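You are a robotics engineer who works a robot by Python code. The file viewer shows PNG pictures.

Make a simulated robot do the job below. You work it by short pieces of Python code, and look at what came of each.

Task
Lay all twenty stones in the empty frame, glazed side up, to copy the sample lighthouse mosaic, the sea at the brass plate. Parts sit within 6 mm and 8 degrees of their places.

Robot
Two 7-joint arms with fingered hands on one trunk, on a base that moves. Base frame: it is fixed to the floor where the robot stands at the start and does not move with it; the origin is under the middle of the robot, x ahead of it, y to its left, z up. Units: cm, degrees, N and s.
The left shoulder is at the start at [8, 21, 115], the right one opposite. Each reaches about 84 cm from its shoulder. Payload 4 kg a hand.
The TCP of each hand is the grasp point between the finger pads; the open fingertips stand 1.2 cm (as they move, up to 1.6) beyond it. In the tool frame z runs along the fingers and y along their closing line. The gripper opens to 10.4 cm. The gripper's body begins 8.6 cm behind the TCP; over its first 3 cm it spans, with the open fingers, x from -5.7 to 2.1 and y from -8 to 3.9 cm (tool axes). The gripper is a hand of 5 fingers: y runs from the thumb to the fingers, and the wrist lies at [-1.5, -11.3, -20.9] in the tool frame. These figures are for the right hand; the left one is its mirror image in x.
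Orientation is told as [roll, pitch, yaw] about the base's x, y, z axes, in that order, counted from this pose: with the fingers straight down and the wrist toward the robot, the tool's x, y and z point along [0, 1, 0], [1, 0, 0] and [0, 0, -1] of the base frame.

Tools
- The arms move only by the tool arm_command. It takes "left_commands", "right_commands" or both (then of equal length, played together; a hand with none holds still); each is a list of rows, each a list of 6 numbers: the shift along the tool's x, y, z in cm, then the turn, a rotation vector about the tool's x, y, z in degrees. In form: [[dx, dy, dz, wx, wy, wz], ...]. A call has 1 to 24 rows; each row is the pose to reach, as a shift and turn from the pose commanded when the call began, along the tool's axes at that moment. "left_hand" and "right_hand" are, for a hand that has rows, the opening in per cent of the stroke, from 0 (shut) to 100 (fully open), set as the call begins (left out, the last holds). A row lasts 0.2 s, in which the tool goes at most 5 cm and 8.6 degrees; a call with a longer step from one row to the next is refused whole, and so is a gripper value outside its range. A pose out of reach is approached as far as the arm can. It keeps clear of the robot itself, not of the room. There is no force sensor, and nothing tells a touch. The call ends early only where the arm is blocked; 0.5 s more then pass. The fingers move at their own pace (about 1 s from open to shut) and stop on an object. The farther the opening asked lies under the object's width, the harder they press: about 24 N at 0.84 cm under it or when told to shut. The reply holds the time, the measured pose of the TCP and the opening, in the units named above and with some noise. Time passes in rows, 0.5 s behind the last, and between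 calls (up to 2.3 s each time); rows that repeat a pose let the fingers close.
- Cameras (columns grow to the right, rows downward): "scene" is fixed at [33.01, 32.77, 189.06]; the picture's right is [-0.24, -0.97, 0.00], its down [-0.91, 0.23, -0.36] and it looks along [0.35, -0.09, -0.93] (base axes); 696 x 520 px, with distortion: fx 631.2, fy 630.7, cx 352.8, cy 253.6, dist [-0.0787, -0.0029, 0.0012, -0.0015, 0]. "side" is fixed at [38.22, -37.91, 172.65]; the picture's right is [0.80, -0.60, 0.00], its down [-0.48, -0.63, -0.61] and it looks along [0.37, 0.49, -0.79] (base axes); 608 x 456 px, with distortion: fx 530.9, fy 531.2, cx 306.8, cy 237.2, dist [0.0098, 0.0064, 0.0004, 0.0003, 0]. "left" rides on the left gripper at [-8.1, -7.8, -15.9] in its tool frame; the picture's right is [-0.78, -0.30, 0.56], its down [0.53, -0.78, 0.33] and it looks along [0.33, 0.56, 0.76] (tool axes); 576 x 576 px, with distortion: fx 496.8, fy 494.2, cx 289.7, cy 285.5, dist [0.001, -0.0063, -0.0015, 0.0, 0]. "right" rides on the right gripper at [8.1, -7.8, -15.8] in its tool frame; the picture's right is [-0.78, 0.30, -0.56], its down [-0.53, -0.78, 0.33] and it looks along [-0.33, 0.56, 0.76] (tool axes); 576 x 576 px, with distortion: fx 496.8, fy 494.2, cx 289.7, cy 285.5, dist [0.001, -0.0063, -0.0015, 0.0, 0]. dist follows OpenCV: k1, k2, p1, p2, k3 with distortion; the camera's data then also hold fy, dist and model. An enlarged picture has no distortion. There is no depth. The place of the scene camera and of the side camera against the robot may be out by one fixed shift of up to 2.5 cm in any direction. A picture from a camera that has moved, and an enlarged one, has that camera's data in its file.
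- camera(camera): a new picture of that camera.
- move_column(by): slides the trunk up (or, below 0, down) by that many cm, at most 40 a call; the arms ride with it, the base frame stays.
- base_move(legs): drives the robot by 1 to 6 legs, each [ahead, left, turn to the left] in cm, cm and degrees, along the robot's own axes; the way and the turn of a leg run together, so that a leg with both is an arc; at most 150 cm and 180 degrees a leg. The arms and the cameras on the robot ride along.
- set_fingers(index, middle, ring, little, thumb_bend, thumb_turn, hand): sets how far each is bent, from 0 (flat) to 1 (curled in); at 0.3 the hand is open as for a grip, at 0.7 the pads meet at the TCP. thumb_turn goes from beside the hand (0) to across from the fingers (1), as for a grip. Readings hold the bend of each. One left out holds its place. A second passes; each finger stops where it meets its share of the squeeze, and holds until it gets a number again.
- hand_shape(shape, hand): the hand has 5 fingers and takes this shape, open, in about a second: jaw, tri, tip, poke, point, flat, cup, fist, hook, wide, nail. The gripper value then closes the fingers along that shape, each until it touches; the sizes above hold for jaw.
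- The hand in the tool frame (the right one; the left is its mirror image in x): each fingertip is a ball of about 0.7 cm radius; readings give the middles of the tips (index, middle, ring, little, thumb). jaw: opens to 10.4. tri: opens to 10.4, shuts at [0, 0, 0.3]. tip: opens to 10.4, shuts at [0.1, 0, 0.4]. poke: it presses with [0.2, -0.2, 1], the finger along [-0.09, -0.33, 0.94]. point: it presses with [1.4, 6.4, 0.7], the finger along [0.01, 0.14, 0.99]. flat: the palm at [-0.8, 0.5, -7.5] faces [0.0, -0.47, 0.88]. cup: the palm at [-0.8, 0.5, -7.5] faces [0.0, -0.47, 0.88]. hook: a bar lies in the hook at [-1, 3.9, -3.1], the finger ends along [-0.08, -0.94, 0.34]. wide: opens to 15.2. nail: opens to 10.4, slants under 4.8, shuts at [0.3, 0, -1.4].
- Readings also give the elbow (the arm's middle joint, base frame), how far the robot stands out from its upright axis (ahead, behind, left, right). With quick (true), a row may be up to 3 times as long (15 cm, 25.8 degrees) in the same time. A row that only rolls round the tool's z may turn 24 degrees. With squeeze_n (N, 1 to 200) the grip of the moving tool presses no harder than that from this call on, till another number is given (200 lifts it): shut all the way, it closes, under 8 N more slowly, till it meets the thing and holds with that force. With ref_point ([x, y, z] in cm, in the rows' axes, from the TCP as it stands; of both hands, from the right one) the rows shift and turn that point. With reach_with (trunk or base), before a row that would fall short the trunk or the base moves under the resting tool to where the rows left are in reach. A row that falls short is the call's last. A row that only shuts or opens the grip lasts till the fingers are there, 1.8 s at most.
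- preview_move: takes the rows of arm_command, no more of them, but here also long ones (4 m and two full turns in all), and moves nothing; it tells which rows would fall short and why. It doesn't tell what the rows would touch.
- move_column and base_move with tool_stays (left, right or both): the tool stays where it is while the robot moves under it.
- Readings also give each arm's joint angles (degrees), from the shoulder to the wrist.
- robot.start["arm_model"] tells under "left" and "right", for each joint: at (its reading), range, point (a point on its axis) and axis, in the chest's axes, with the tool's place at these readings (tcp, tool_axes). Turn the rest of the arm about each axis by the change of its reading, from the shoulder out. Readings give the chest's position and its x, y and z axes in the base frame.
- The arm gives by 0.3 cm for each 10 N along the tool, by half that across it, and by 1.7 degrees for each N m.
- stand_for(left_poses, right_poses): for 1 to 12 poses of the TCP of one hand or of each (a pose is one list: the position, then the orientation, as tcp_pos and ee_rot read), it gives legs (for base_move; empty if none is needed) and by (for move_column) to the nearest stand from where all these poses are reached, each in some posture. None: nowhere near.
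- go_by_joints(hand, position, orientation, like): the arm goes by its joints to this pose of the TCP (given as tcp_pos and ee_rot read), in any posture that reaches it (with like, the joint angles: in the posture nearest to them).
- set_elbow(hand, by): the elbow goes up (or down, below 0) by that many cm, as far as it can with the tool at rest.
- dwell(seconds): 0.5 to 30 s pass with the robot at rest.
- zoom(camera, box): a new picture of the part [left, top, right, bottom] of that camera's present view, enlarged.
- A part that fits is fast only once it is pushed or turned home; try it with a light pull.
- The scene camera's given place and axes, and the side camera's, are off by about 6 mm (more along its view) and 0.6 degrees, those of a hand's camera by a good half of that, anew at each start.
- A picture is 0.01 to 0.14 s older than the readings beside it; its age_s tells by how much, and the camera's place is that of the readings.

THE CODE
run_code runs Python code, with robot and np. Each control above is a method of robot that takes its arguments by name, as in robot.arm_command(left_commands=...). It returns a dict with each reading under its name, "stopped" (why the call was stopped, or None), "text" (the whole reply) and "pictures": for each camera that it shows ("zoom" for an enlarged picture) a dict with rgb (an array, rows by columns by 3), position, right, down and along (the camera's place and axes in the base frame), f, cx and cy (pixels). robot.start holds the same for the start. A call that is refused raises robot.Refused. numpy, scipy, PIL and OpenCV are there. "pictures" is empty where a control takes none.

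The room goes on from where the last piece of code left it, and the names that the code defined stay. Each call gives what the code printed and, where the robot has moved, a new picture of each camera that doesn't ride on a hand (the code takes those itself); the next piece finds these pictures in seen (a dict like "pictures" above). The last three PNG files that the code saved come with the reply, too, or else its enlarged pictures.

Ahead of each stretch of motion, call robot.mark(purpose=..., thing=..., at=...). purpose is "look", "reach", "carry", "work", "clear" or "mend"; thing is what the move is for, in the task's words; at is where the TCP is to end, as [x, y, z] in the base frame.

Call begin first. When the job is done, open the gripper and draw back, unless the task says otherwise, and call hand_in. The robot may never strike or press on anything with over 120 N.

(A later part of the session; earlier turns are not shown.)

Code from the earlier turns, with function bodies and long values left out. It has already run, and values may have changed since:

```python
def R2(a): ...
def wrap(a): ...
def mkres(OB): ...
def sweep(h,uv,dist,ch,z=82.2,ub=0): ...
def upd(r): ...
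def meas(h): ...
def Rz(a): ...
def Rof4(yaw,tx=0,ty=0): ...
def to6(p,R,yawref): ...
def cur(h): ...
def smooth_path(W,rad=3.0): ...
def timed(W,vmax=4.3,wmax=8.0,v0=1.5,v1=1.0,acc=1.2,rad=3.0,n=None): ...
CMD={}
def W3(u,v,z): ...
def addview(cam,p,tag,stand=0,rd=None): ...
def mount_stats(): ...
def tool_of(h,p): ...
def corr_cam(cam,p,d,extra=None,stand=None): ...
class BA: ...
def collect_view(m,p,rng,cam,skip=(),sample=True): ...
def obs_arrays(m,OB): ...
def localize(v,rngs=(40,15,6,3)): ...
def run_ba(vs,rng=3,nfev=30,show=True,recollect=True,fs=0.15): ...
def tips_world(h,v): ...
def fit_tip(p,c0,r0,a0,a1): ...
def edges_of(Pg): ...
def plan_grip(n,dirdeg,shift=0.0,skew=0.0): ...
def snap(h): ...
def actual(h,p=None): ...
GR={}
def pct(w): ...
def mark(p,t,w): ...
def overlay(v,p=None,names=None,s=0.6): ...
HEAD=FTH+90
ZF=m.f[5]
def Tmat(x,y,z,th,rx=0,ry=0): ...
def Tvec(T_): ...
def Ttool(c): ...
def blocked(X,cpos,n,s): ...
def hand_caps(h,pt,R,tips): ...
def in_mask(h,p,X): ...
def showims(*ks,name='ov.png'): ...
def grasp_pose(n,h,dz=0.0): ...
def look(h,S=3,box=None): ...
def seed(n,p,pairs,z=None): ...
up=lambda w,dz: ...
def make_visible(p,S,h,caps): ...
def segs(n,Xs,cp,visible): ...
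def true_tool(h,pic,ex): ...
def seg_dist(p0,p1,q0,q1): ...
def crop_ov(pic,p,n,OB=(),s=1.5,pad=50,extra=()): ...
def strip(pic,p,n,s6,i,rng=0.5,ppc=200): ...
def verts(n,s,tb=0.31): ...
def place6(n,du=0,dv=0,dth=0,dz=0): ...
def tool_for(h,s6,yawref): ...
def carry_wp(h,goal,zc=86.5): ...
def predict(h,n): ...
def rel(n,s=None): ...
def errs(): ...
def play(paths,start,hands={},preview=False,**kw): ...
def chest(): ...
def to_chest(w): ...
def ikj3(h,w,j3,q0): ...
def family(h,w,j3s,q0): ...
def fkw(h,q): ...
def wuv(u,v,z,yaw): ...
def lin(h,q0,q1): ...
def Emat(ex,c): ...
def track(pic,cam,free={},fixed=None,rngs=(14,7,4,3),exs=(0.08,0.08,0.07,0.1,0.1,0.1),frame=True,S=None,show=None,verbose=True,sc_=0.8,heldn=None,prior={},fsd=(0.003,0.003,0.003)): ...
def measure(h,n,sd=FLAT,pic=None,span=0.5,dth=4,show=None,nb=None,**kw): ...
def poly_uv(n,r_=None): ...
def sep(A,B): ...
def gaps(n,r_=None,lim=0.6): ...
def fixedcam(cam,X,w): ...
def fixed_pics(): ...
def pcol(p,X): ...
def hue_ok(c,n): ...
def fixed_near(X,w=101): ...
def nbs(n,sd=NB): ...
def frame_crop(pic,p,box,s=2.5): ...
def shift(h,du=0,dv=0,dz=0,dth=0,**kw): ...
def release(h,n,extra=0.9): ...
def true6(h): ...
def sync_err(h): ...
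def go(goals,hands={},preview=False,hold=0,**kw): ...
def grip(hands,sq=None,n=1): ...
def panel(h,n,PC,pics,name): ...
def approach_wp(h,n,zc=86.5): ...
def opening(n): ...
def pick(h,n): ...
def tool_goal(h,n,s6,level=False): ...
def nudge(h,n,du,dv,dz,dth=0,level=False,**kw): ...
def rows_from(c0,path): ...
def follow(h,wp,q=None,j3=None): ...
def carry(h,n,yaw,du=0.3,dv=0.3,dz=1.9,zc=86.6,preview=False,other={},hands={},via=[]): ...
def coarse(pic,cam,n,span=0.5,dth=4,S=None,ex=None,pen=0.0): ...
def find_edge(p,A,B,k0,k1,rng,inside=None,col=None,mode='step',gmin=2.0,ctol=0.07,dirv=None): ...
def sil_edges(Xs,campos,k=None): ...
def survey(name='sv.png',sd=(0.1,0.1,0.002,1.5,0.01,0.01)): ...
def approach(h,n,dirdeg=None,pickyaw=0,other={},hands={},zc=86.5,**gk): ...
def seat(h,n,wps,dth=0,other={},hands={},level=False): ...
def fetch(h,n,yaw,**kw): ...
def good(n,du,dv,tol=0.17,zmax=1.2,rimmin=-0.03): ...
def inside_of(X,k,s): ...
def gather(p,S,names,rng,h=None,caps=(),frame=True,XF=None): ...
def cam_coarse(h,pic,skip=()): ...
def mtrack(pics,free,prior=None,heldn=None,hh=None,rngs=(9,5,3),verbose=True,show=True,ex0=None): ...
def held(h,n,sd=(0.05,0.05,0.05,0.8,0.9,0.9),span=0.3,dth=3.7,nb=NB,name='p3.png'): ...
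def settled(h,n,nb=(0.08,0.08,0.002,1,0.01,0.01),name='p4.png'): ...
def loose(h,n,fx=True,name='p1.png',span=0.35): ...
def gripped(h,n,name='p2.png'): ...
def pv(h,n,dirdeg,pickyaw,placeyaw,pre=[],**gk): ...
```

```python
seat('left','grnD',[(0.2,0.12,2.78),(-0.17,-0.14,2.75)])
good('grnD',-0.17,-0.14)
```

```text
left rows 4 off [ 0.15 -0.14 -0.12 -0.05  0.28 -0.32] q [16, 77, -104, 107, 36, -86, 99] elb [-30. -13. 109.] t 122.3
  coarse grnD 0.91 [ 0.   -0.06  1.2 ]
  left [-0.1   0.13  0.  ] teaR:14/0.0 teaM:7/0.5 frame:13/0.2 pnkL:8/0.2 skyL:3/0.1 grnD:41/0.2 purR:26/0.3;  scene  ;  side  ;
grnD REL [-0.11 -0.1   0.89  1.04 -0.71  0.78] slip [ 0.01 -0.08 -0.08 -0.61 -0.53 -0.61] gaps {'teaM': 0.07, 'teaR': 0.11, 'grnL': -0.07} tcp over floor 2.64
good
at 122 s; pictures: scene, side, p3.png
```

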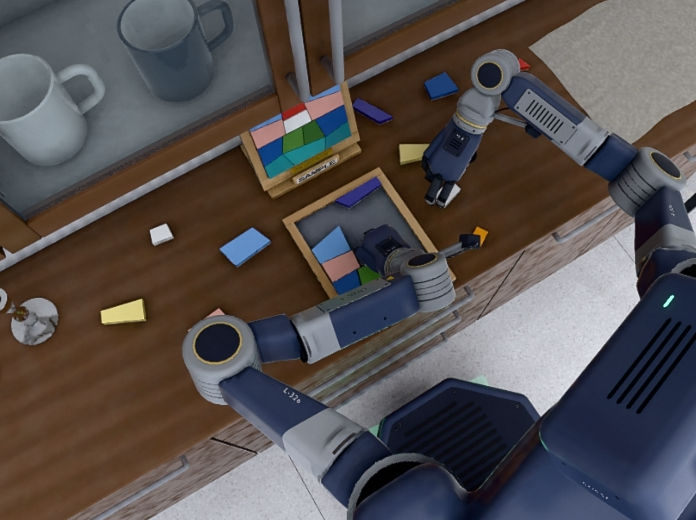

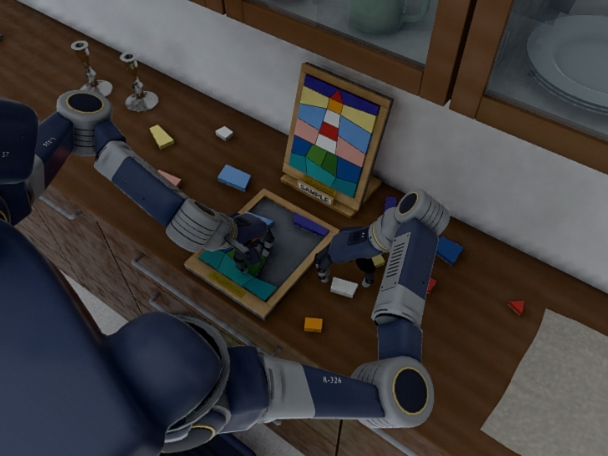

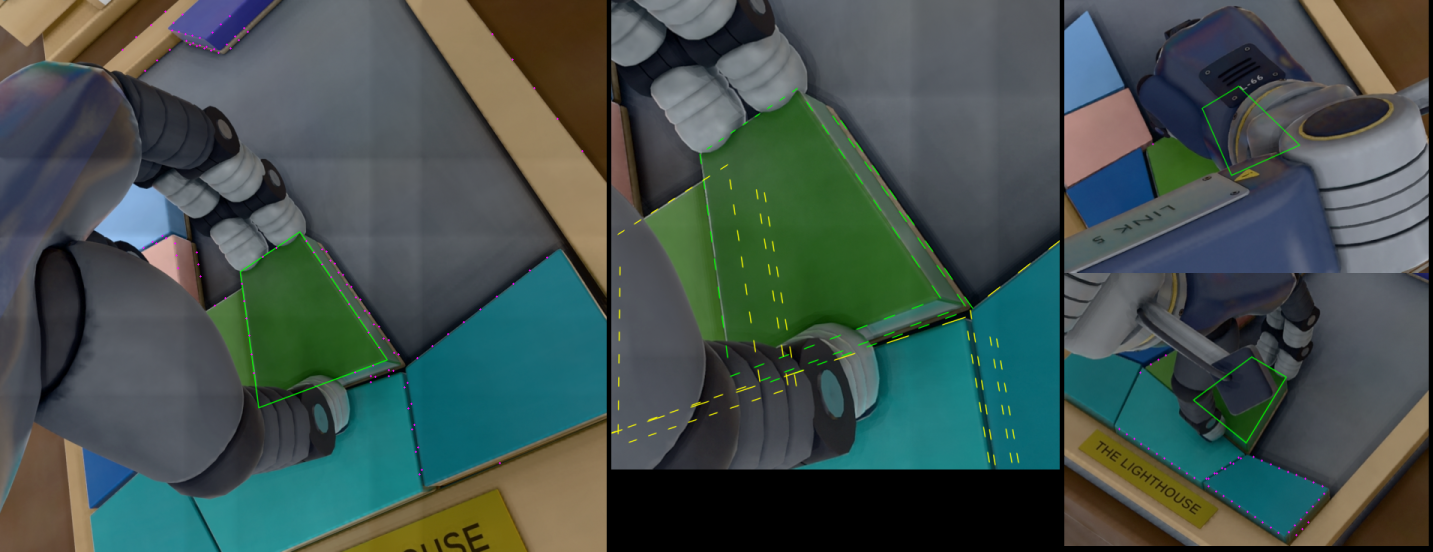

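```python
release('left','grnD')
```

```text
coarse grnD 0.87 [ 0.15 -0.03  0.6 ]
  left [-0.1   0.13  0.  ] grnL:4/0.1 teaR:14/0.1 teaM:7/0.5 frame:14/0.1 pnkL:8/0.3 skyL:5/0.1 grnD:35/0.1 purR:26/0.3;  scene  ;  side  ;
   grnD change [ 0.16 -0.02  0.    0.79  0.   -0.  ]
grnD SETTLED [-0.04  0.04  0.    1.83  0.   -0.  ] gaps {'teaM': 0.19, 'teaR': 0.26, 'grnL': -0.02}
at 124 s; pictures: scene, side, p4.png
```

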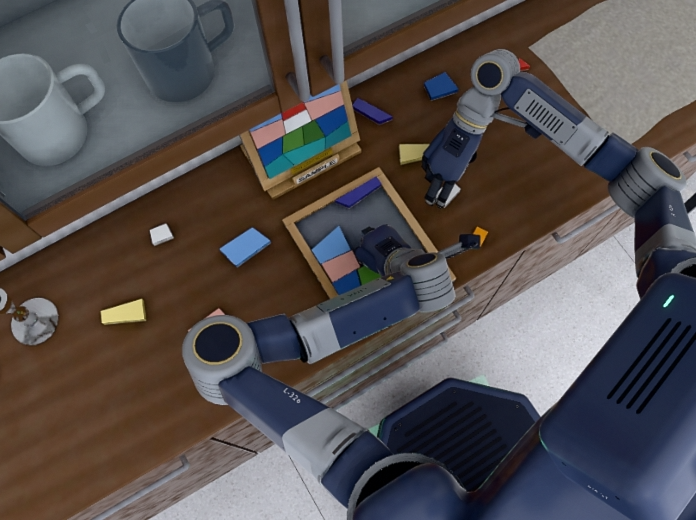

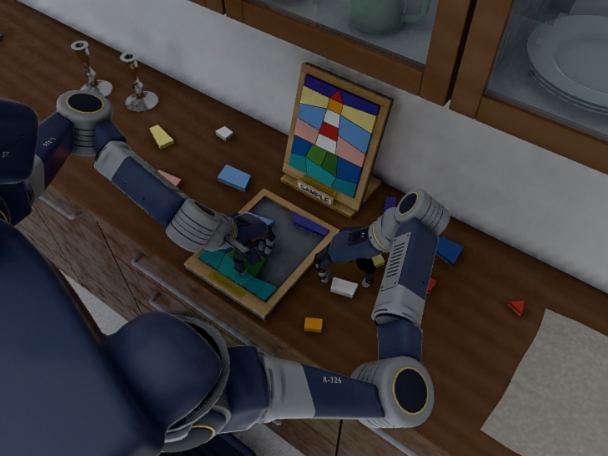

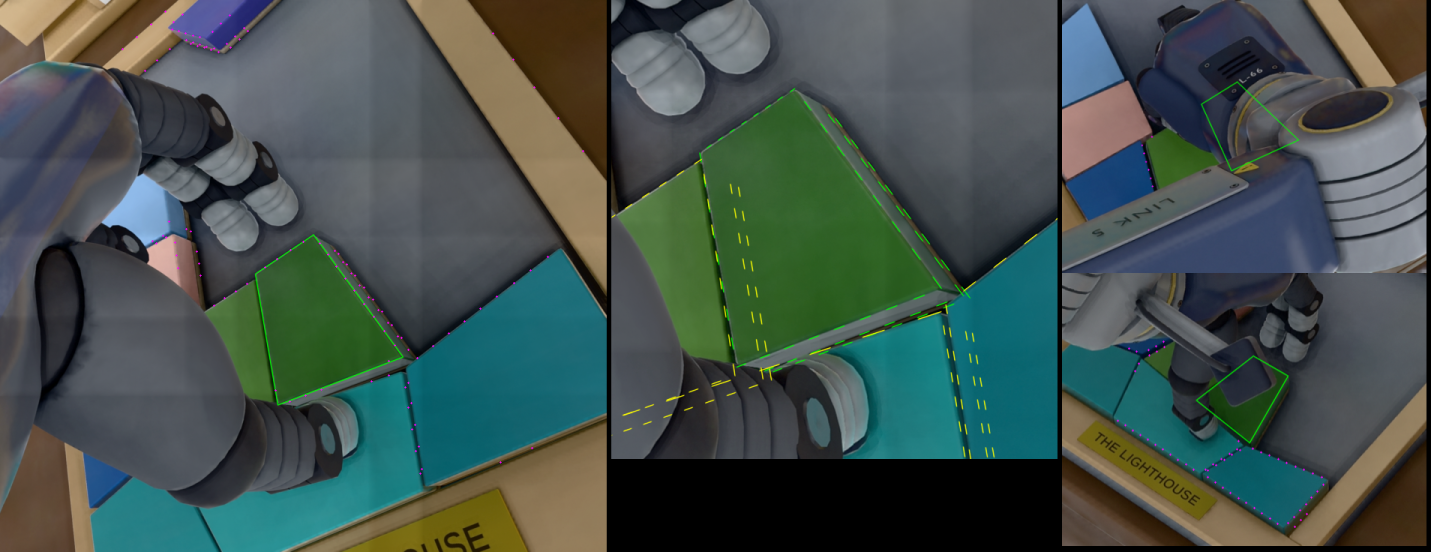

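```python
if approach('left','whiS',0,-8):
    survey()
    loose('right','whiB',name=None); fetch('right','whiB',-84)
```

```text
whiS pick yaw -8 every row is in reach
left rows 13 off [-0.05  0.01  0.11 -0.03  0.02  0.02] q [36, 79, -91, 41, 86, -44, -4] elb [-40. -18. 109.] t 127.6
  coarse whiS 0.98 [0.   0.06 0.  ]
  left [-0.01 -0.03  0.06] whiS:29/0.1;  scene  whiS:11/0.8;  side  whiS:31/0.3;
   whiS change [ 0.01  0.07 -0.    0.18 -0.    0.  ]
whiS tcp over counter 4.26 hand off grasp [-0.06 -0.09  2.58 -0.21  0.01  0.03]
  purR [ 0.06 -0.09  1.87] {'rimR': 0.03, 'rimT': 0.06}
  teaL [-0.09 -0.05  0.87] {'teaM': -0.0, 'bluL': 0.19, 'grnL': 0.18, 'rimL': 0.01, 'rimB': 0.02}
  teaM [-0.14 -0.1  -0.32] {'teaL': -0.0, 'teaR': 0.07, 'bluL': 0.26, 'grnL': -0.04, 'grnD': 0.2, 'rimB': -0.01}
  teaR [-0.15 -0.08 -0.62] {'teaM': 0.07, 'grnD': 0.26, 'rimR': 0.25, 'rimB': 0.01}
  bluL [-0.09  0.05  0.27] {'teaL': 0.19, 'teaM': 0.26, 'grnL': 0.23, 'pnkL': -0.07, 'rimL': 0.02}
  grnL [-0.03 -0.2   0.96] {'teaL': 0.18, 'teaM': -0.04, 'bluL': 0.23, 'pnkL': 0.2, 'grnD': 0.03}
  pnkL [ 0.1  -0.1  -0.59] {'bluL': -0.07, 'grnL': 0.2, 'skyL': 0.09, 'rimL': 0.2}
  skyL [-0.04 -0.07  0.16] {'pnkL': 0.09, 'rimL': 0.07}
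  grnD [-0.04  0.04  1.89] {'teaM': 0.2, 'teaR': 0.26, 'grnL': 0.03}
  coarse whiB 0.98 [-0.24  0.18  0.  ]
  right [ 0.19 -0.12  0.04] whiB:37/0.5 frame:13/0.3 skyL:11/0.6 grnD:8/0.6 pnkL:7/0.7 oran:26/0.3;  scene  whiB:18/0.6;  side  whiB:38/0.4;
whiB tcp over counter 4.12 hand off grasp [ 0.15 -0.14  2.44 -0.3   0.09  0.09]
right rows 3 off [-0.48  0.06 -0.18  0.17 -0.08  0.18] q [37, 61, -68, 62, 91, -96, -93] elb [ 39. -21.  99.] t 128.7
  coarse whiB 0.88 [-0.33 -0.06  0.  ]
  right [ 0.1  -0.12  0.14] whiB:38/0.9 frame:6/0.7 skyL:4/1.9 pnkL:4/2.3 oran:7/0.8;  scene  whiB:8/1.0;  side  whiB:11/1.1;
   whiB change [ 0.07 -0.02 -0.   -0.11 -0.   -0.  ]
whiB tcp over counter 1.63 hand off grasp [-0.09  0.   -0.05  0.24  0.03  0.17]
  coarse whiB 0.93 [0.18 0.12 1.2 ]
  right [ 0.25 -0.19  0.15] whiB:28/0.3 frame:7/0.4 skyL:9/0.7 oran:21/0.4;  scene  whiB:12/0.3;  side  whiB:16/0.2;
   whiB change [ 0.2   0.21 -0.01  0.67 -0.18 -0.04]
whiB IN HAND [-0.09 -0.04  1.7 ] tips [[0.92, 2.89, 0.46], [-0.82, 2.76, 0.44], [0.06, -3.22, 0.27]] span-w 1.03
(24, 'every row is in reach')
right rows 24 off [-0.03  0.27 -0.2   0.14 -0.58 -0.26] q [-14, 81, -96, 58, 70, -114, 154] elb [ 17. -11. 111.] t 136.2
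  coarse whiB 0.91 [-0.03  0.    0.6 ]
  right [0.05 0.   0.11] whiB:26/0.1 teaR:4/1.1 frame:15/0.3 pnkL:11/0.6 skyL:32/0.4 purR:21/1.6;  scene  ;  side  ;
whiB REL [ 0.    0.35  1.78  0.69 -0.09 -0.03] slip [-0.04 -0.03 -0.02  0.52  0.24  0.42] gaps {'pnkL': -0.09, 'skyL': 0.34, 'grnD': 0.42} tcp over floor 3.49
at 136 s; pictures: scene, side, sv.png, p2.png, p3.png
```

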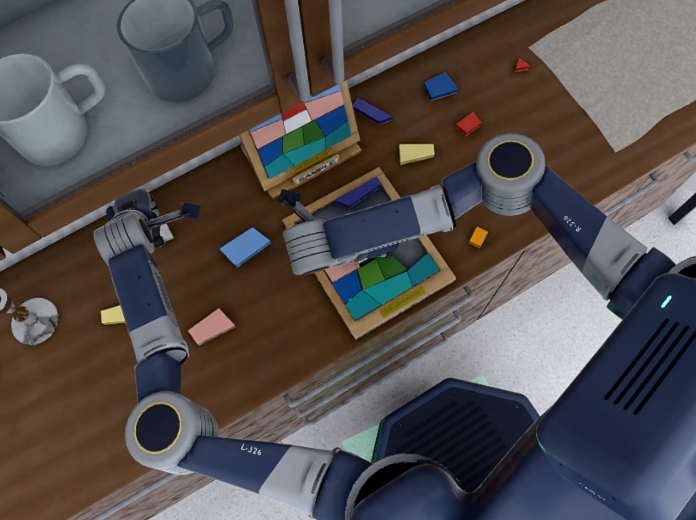

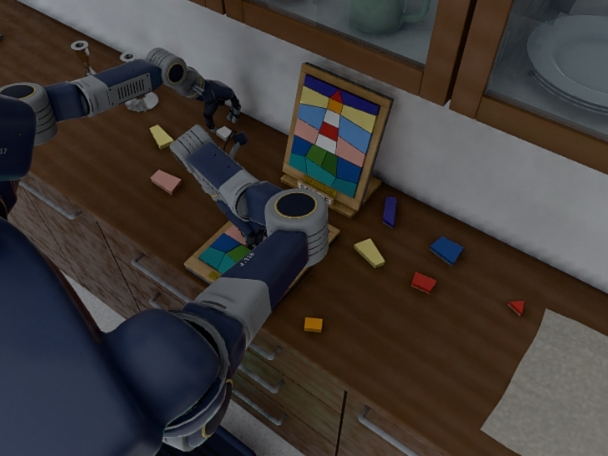

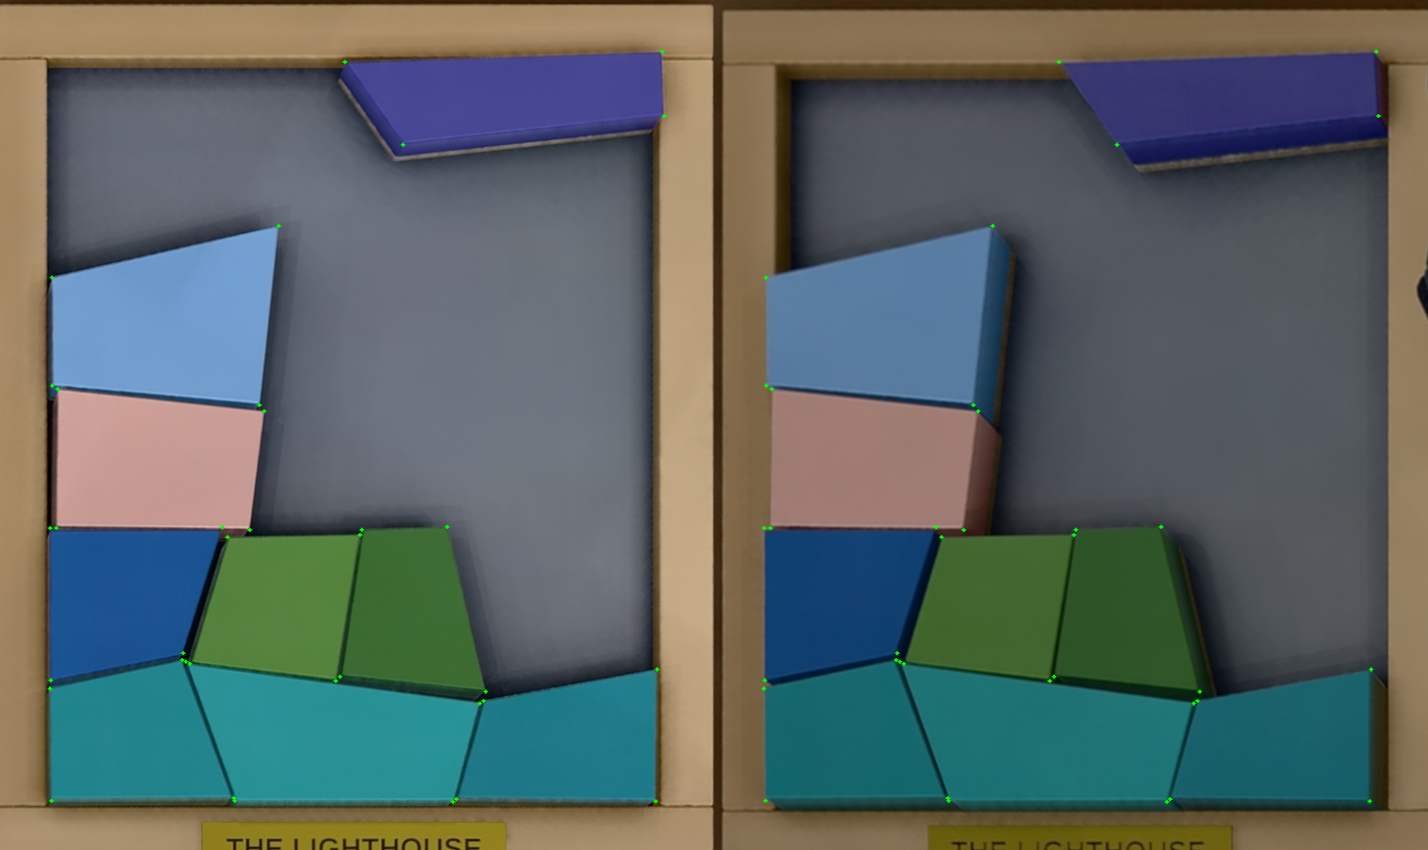

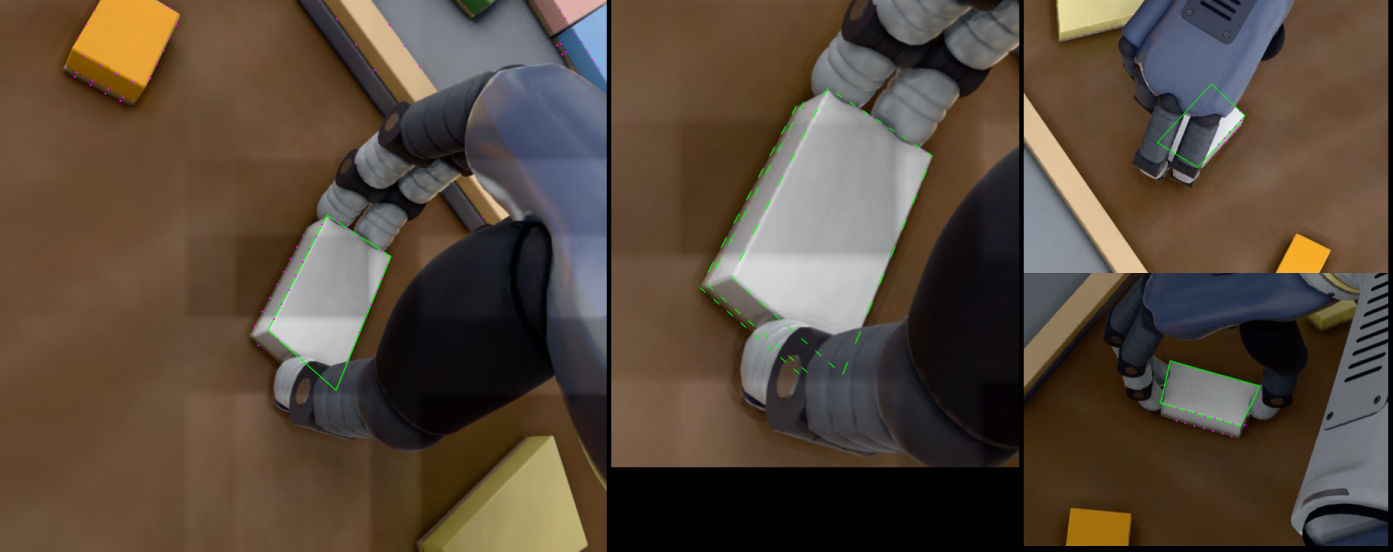

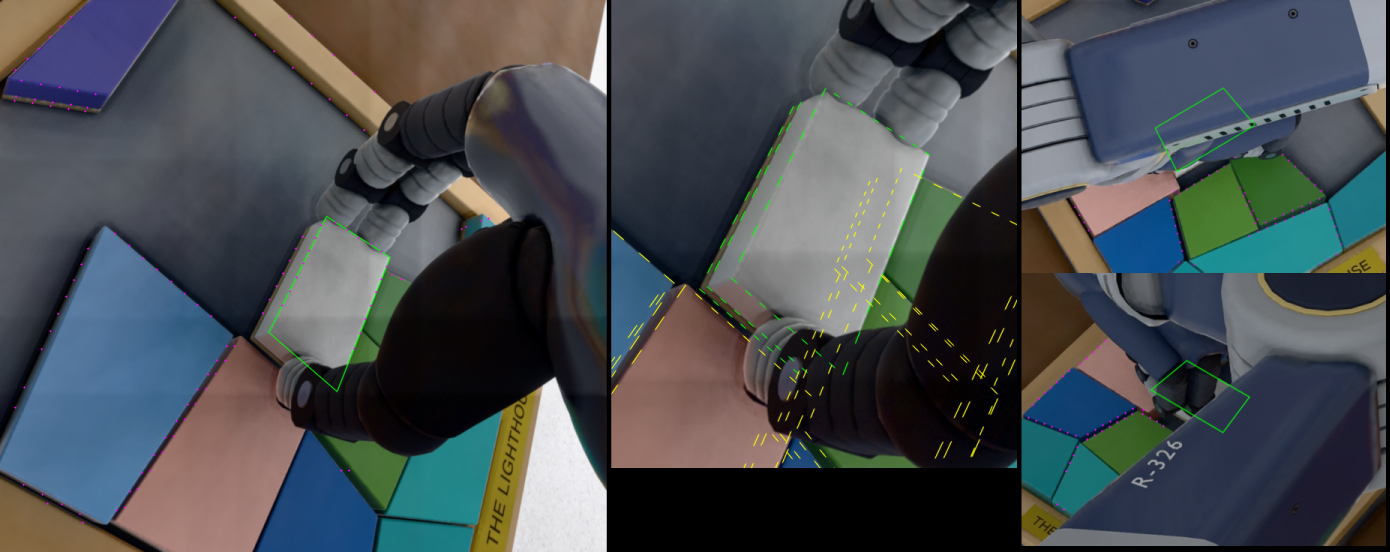

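```python
seat('right','whiB',[(0.38,0.25,2.8),(-0.14,-0.18,2.76)])
good('whiB',-0.14,-0.18)
```

```text
right rows 5 off [-0.09 -0.16 -0.03  0.01  0.16  0.18] q [-14, 84, -103, 58, 77, -110, 157] elb [ 17. -11. 112.] t 138.4
  coarse whiB 0.9 [0. 0. 0.]
  right [0.04 0.19 0.09] whiB:26/0.1 teaR:3/0.8 frame:14/0.5 pnkL:12/0.3 skyL:28/0.2 purR:21/0.3;  scene  ;  side  ;
   grnL change [ 0.07 -0.01 -0.   -0.03 -0.   -0.  ]
   pnkL change [-0.07  0.12  0.    0.5   0.    0.  ]
   grnD change [-0.1  0.  -0.  -0.1  0.   0. ]
whiB REL [-0.21 -0.2   1.1  -0.03  0.16 -0.16] slip [-0.04 -0.02 -0.02  0.5   0.25  0.41] gaps {'grnL': 0.01, 'pnkL': -0.09, 'grnD': -0.07} tcp over floor 2.82
good
at 138 s; pictures: scene, side, p3.png
```

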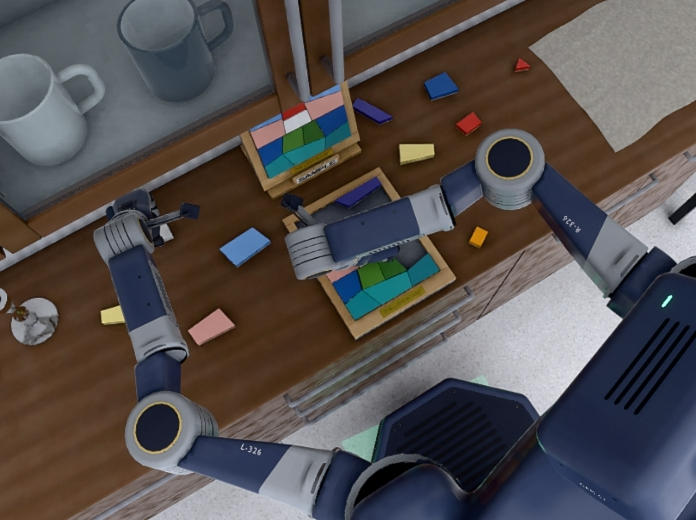

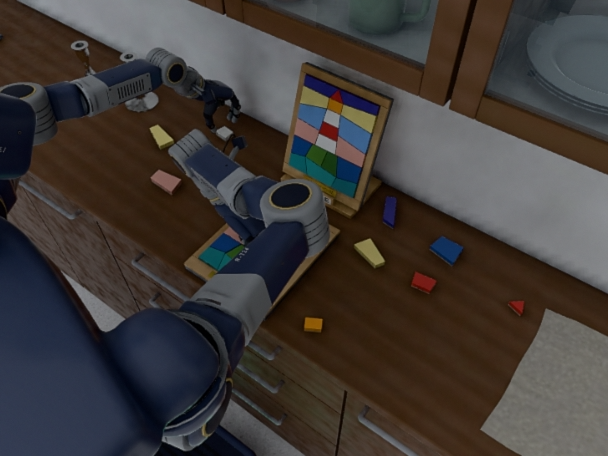

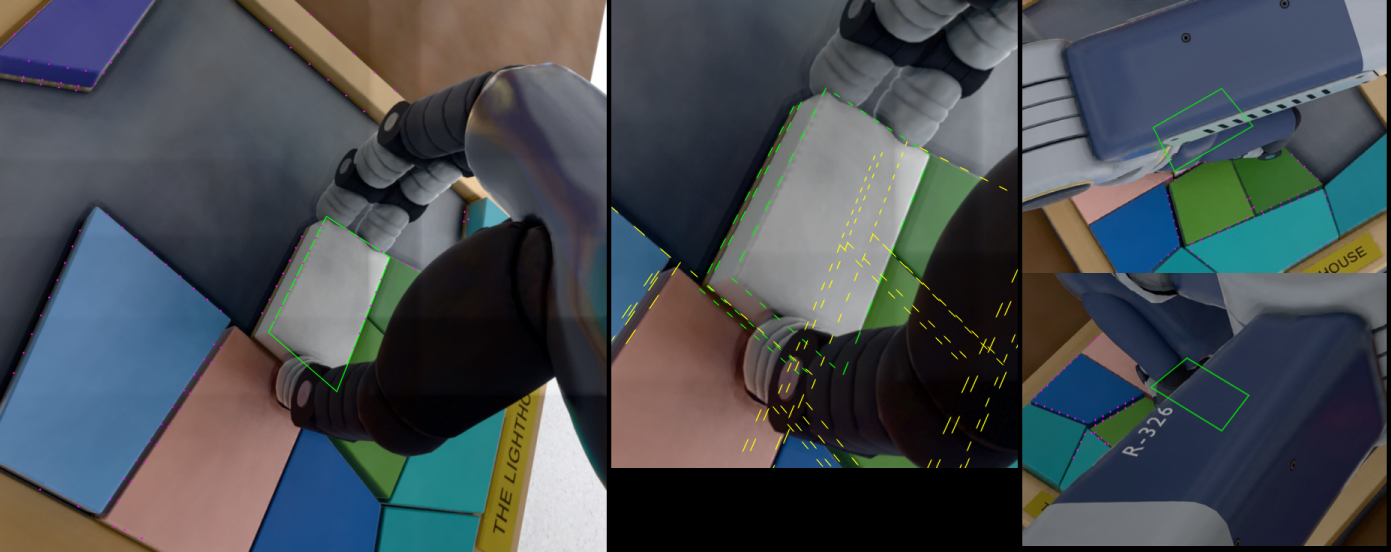

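```python
release('right','whiB')
```

```text
coarse whiB 0.97 [-0.06 -0.06  1.2 ]
  right [0.03 0.17 0.09] frame:13/0.5 pnkL:10/0.2 skyL:27/0.2 grnD:4/0.3 purR:21/0.2;  scene  ;  side  ;
   whiB change [ 0.02 -0.03  0.    1.75 -0.    0.  ]
   pnkL change [-0.02  0.07  0.    0.04  0.    0.  ]
whiB SETTLED [-0.17 -0.2   0.    1.73 -0.    0.  ] gaps {'grnL': 0.01, 'pnkL': -0.01, 'grnD': 0.03}
at 140 s; pictures: scene, side, p4.png
```

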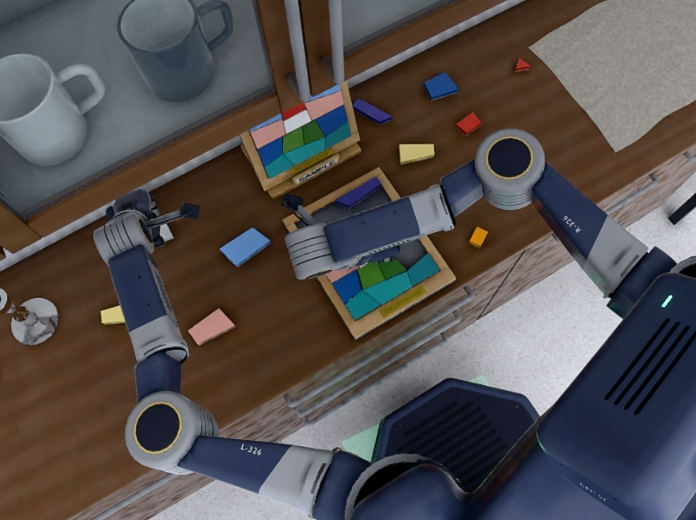

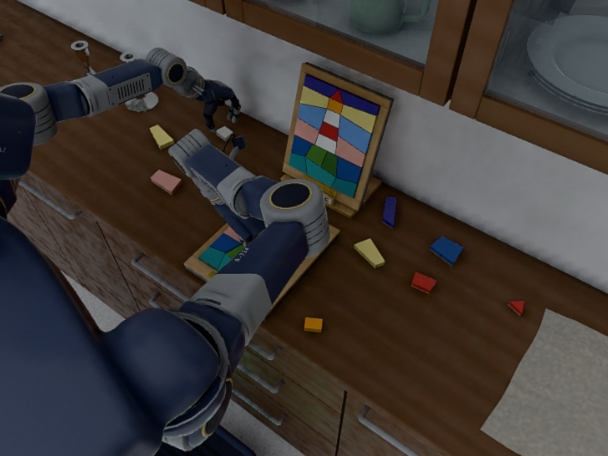

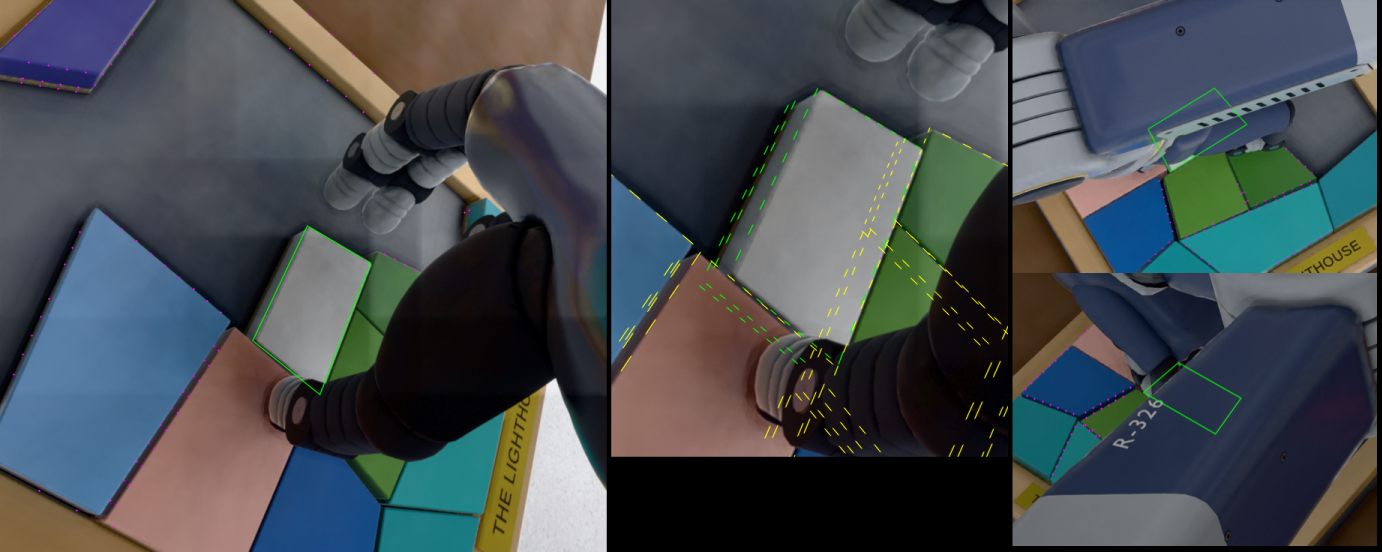

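```python
pv('right','redQ',90,-89,84)
if approach('right','redQ',90,-89): survey()
```

```text
redQ 90 {'c': array([ 0.04, -0.  ]), 'rel': np.float64(83.65), 'w': np.float64(4.35), 'wedge': np.float64(12.71), 's': np.float64(0.0), 'marg': array([-1.3,  1.7]), 'pickyaw': np.int64(-89)} pick -89 place 84
every row is in reach
redQ pick yaw -89 every row is in reach
right rows 11 off [ 0.04 -0.17 -0.08 -0.05 -0.   -0.06] q [23, 90, -116, 54, 73, -89, 124] elb [ 35. -14. 116.] t 142.6
  coarse redQ 0.98 [-0.09 -0.18  0.  ]
  right [0.11 0.21 0.08] bluR:20/0.0 redQ:45/0.2;  scene  redQ:42/0.3;
redQ tcp over counter 4.07 hand off grasp [ 0.16  0.05  2.39 -0.03  0.02 -0.04]
  purR [ 0.06 -0.09  1.87] {'rimR': 0.03, 'rimT': 0.06}
  teaL [-0.1  -0.06  0.53] {'teaM': 0.08, 'bluL': 0.2, 'grnL': 0.21, 'rimL': 0.01, 'rimB': 0.03}
  teaM [-0.08 -0.13  0.25] {'teaL': 0.08, 'teaR': -0.01, 'bluL': 0.34, 'grnL': 0.09, 'grnD': 0.15, 'rimB': -0.03}
  teaR [-0.16 -0.08 -0.7 ] {'teaM': -0.01, 'grnD': 0.16, 'rimR': 0.25, 'rimB': 0.0}
  bluL [-0.09  0.05  0.26] {'teaL': 0.2, 'teaM': 0.34, 'grnL': 0.24, 'pnkL': -0.06, 'rimL': 0.02}
  grnL [-0.01 -0.15  0.66] {'teaL': 0.21, 'teaM': 0.09, 'bluL': 0.24, 'pnkL': 0.16, 'grnD': 0.01, 'whiB': -0.06}
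  pnkL [-0.1  -0.11 -0.02] {'bluL': -0.06, 'grnL': 0.16, 'skyL': 0.15, 'whiB': 0.05, 'rimL': 0.02}
  skyL [-0.05 -0.07  0.17] {'pnkL': 0.15, 'rimL': 0.07}
  grnD [-0.06 -0.05  1.59] {'teaM': 0.15, 'teaR': 0.16, 'grnL': 0.01, 'whiB': -0.04}
  whiB [-0.14 -0.26  1.57] {'grnL': -0.06, 'pnkL': 0.05, 'grnD': -0.04}
at 143 s; pictures: scene, side, p1.png, sv.png
```

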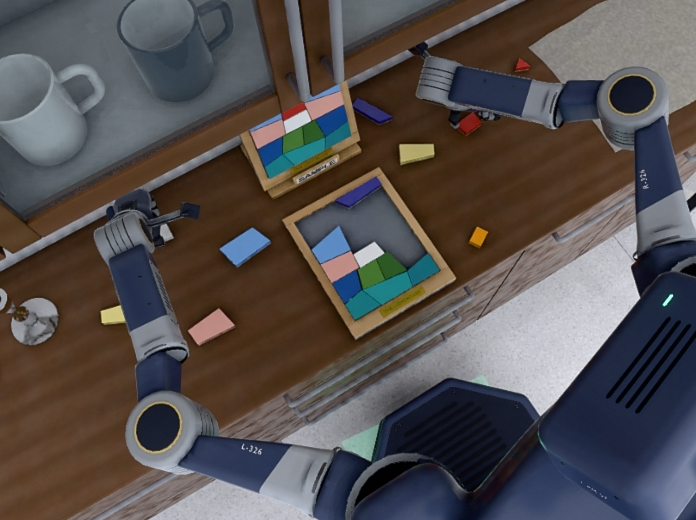

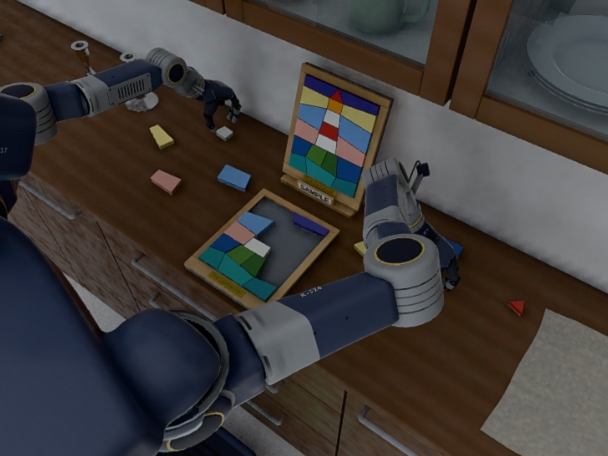

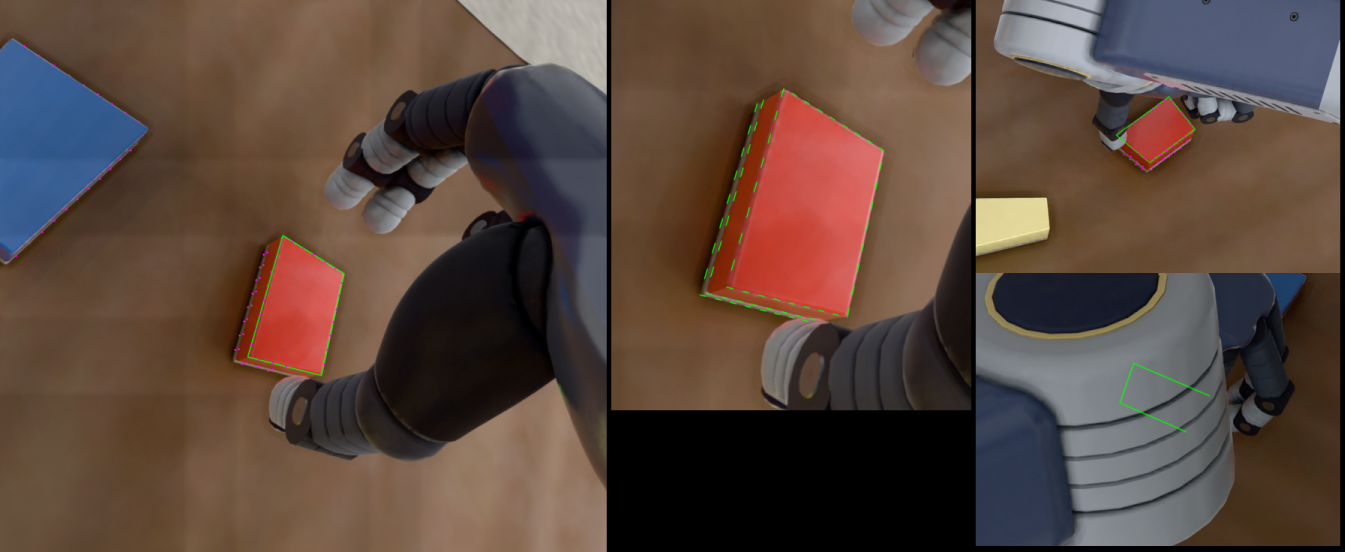

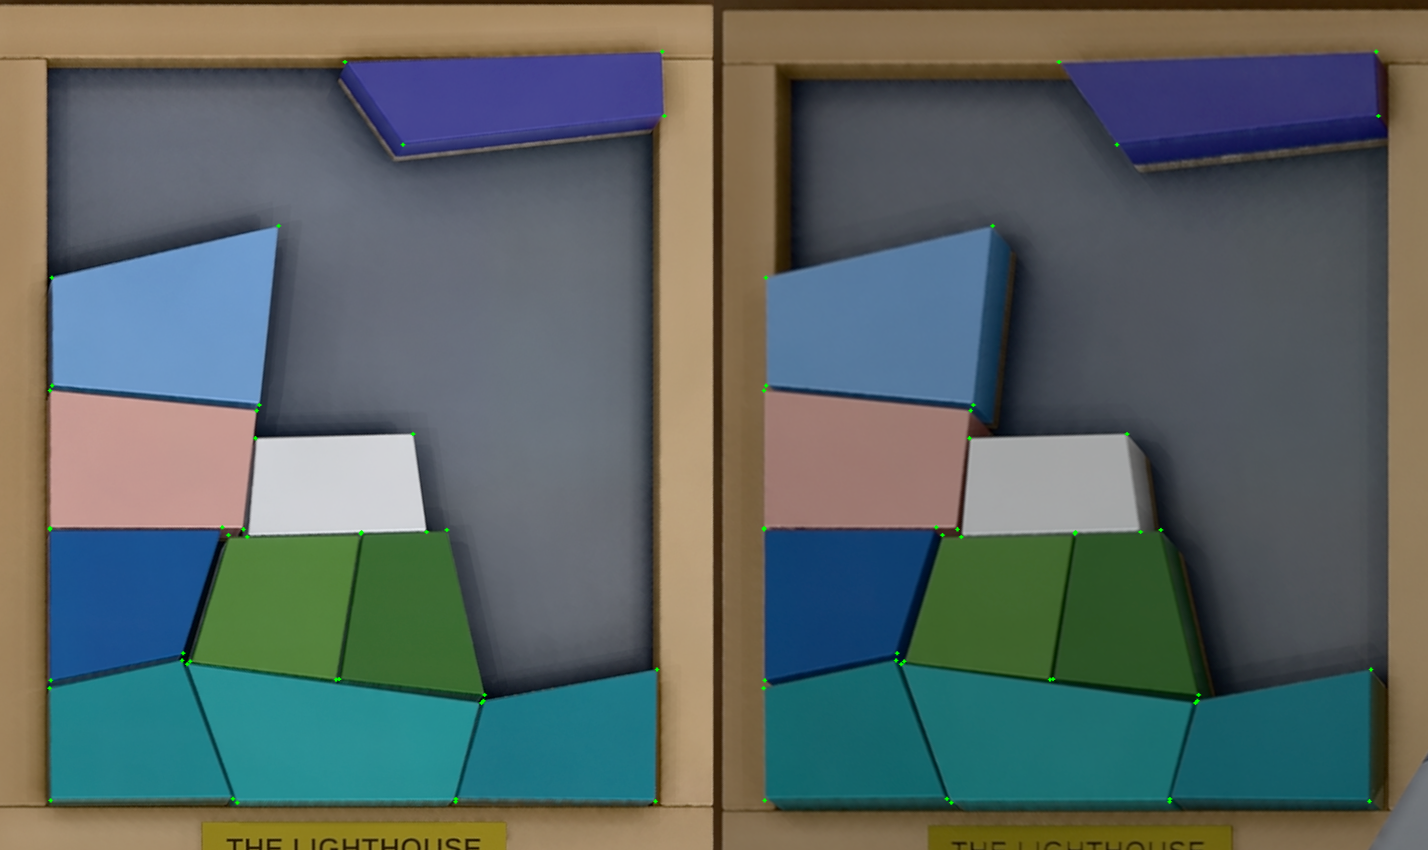

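```python
fetch('right','redQ',84)
```

```text
right rows 3 off [-0.13 -0.22 -0.12 -0.02  0.04 -0.  ] q [22, 88, -119, 53, 74, -86, 126] elb [ 35. -14. 115.] t 143.7
  coarse redQ 0.96 [-0.03 -0.09  0.  ]
  right [0.08 0.14 0.13] bluR:8/0.0 redQ:49/0.3;  scene  redQ:28/0.2;
redQ tcp over counter 1.69 hand off grasp [-0.05 -0.07  0.01 -0.17  0.03  0.  ]
  coarse redQ 0.95 [ 0.12 -0.09 -0.6 ]
  right [0.09 0.11 0.12] bluR:19/0.3 redQ:37/0.5;  scene  redQ:21/0.2;
   redQ change [ 0.08 -0.12 -0.   -0.85  0.16  0.03]
redQ IN HAND [ 0.1  -0.01  1.66] tips [[0.88, 2.58, 0.45], [-0.9, 2.58, 0.35], [-0.03, -2.8, 0.34]] span-w 1.03
(23, 'every row is in reach')
right rows 23 off [-0.35  0.13 -0.02 -0.09 -0.1   0.39] q [24, 83, -102, 76, 111, -47, -43] elb [ 36. -14. 112.] t 150.1
  coarse redQ 0.94 [0. 0. 0.]
  right [ 0.25 -0.23 -0.01] grnL:16/0.4 whiB:22/0.3 teaM:5/0.8 frame:8/0.1 pnkL:24/0.1 teaL:11/0.5 bluL:18/0.7 skyR:33/0.3 skyL:21/0.4 grnD:26/0.4 redQ:30/0.2;  scene  redQ:25/0.2;  side  redQ:15/0.2;
   grnL change [-0.07 -0.01 -0.   -0.17 -0.   -0.  ]
redQ REL [ 0.39  0.2   1.83  0.01  0.08 -0.19] slip [ 0.02  0.03 -0.04  0.11  0.54 -0.08] gaps {'pnkL': 0.57, 'skyL': 0.49, 'whiB': 0.52} tcp over floor 3.53
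at 150 s; pictures: scene, side, p2.png, p3.png
```

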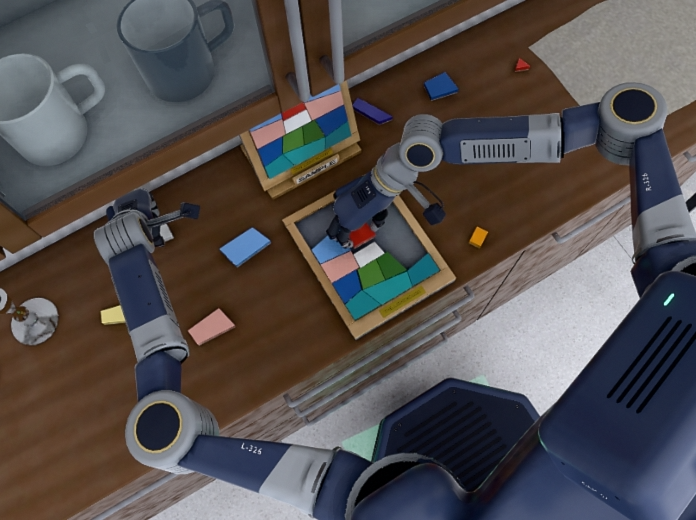

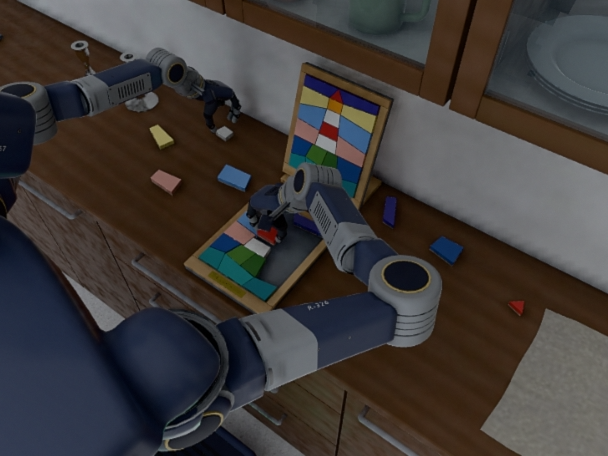

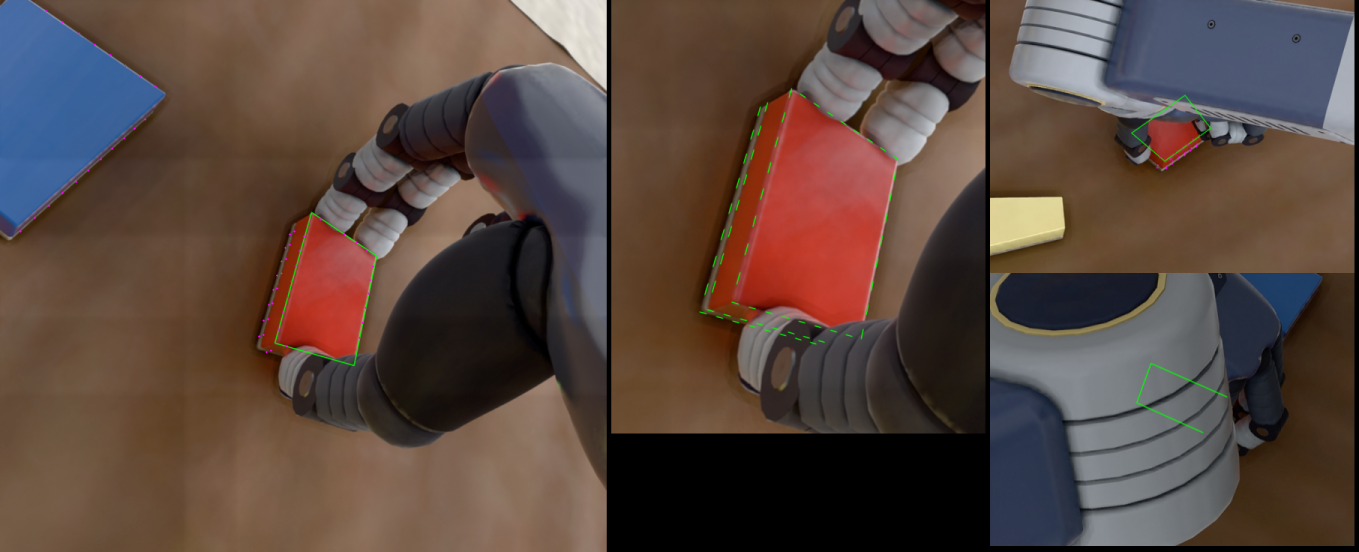

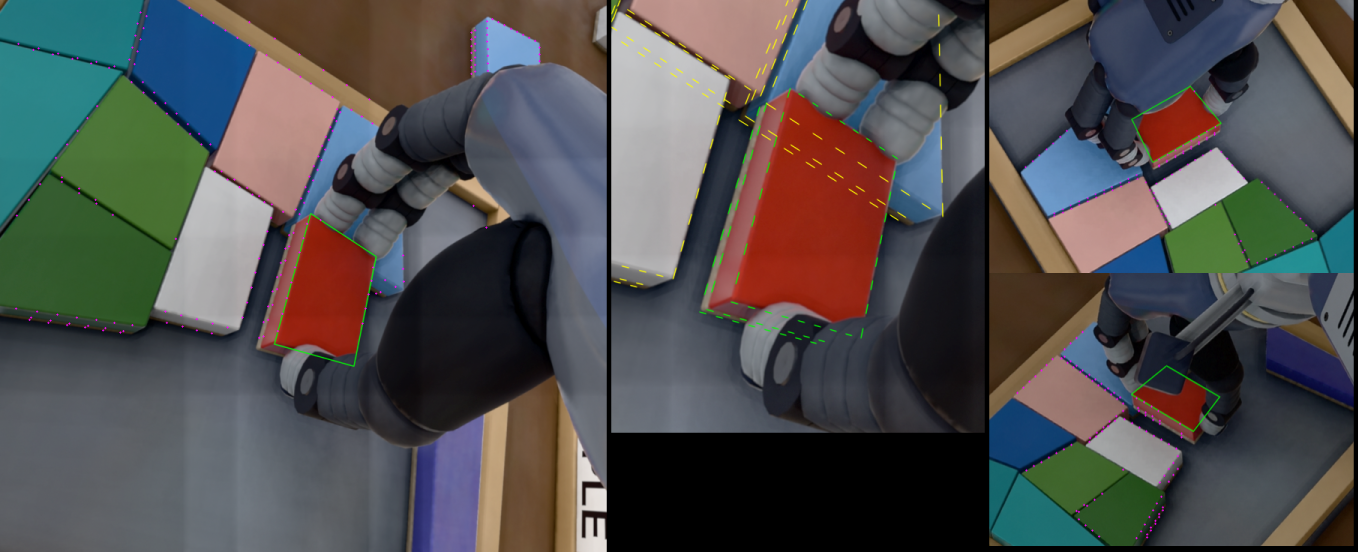

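```python
seat('right','redQ',[(0.2,0.1,2.78),(-0.14,-0.2,2.75)])
if good('redQ',-0.14,-0.2): release('right','redQ')
```

```text
right rows 4 off [-0.28  0.06 -0.14 -0.05  0.02  0.09] q [24, 83, -103, 77, 111, -45, -42] elb [ 36. -14. 112.] t 151.3
  coarse redQ 0.96 [0. 0. 0.]
  right [ 0.19 -0.17  0.1 ] grnL:12/0.5 whiB:22/0.3 teaM:6/0.8 frame:5/0.1 pnkL:18/0.1 teaL:11/0.4 bluL:19/0.6 skyR:28/0.3 skyL:13/0.2 grnD:31/0.6 redQ:23/0.1;  scene  redQ:18/0.1;  side  redQ:16/0.2;
redQ REL [-0.08 -0.29  1.03 -0.16  0.28 -0.47] slip [ 0.02  0.03 -0.04  0.02  0.89  0.  ] gaps {'pnkL': 0.14, 'skyL': 0.07, 'whiB': 0.04} tcp over floor 2.73
good
  coarse redQ 0.97 [0.   0.03 0.  ]
  right [ 0.19 -0.15  0.12] grnL:20/0.8 whiB:22/0.4 teaM:6/0.7 frame:7/0.2 pnkL:18/0.1 teaL:11/0.4 bluL:19/0.5 skyR:28/0.3 skyL:18/0.2 grnD:32/0.7 redQ:21/0.4;  scene  redQ:16/0.6;  side  redQ:16/0.5;
   redQ change [ 0.01  0.06 -0.    0.51 -0.    0.  ]
redQ SETTLED [-0.13 -0.26 -0.    0.35 -0.    0.  ] gaps {'pnkL': 0.1, 'skyL': 0.02, 'whiB': 0.07}
at 153 s; pictures: scene, side, p3.png, p4.png
```

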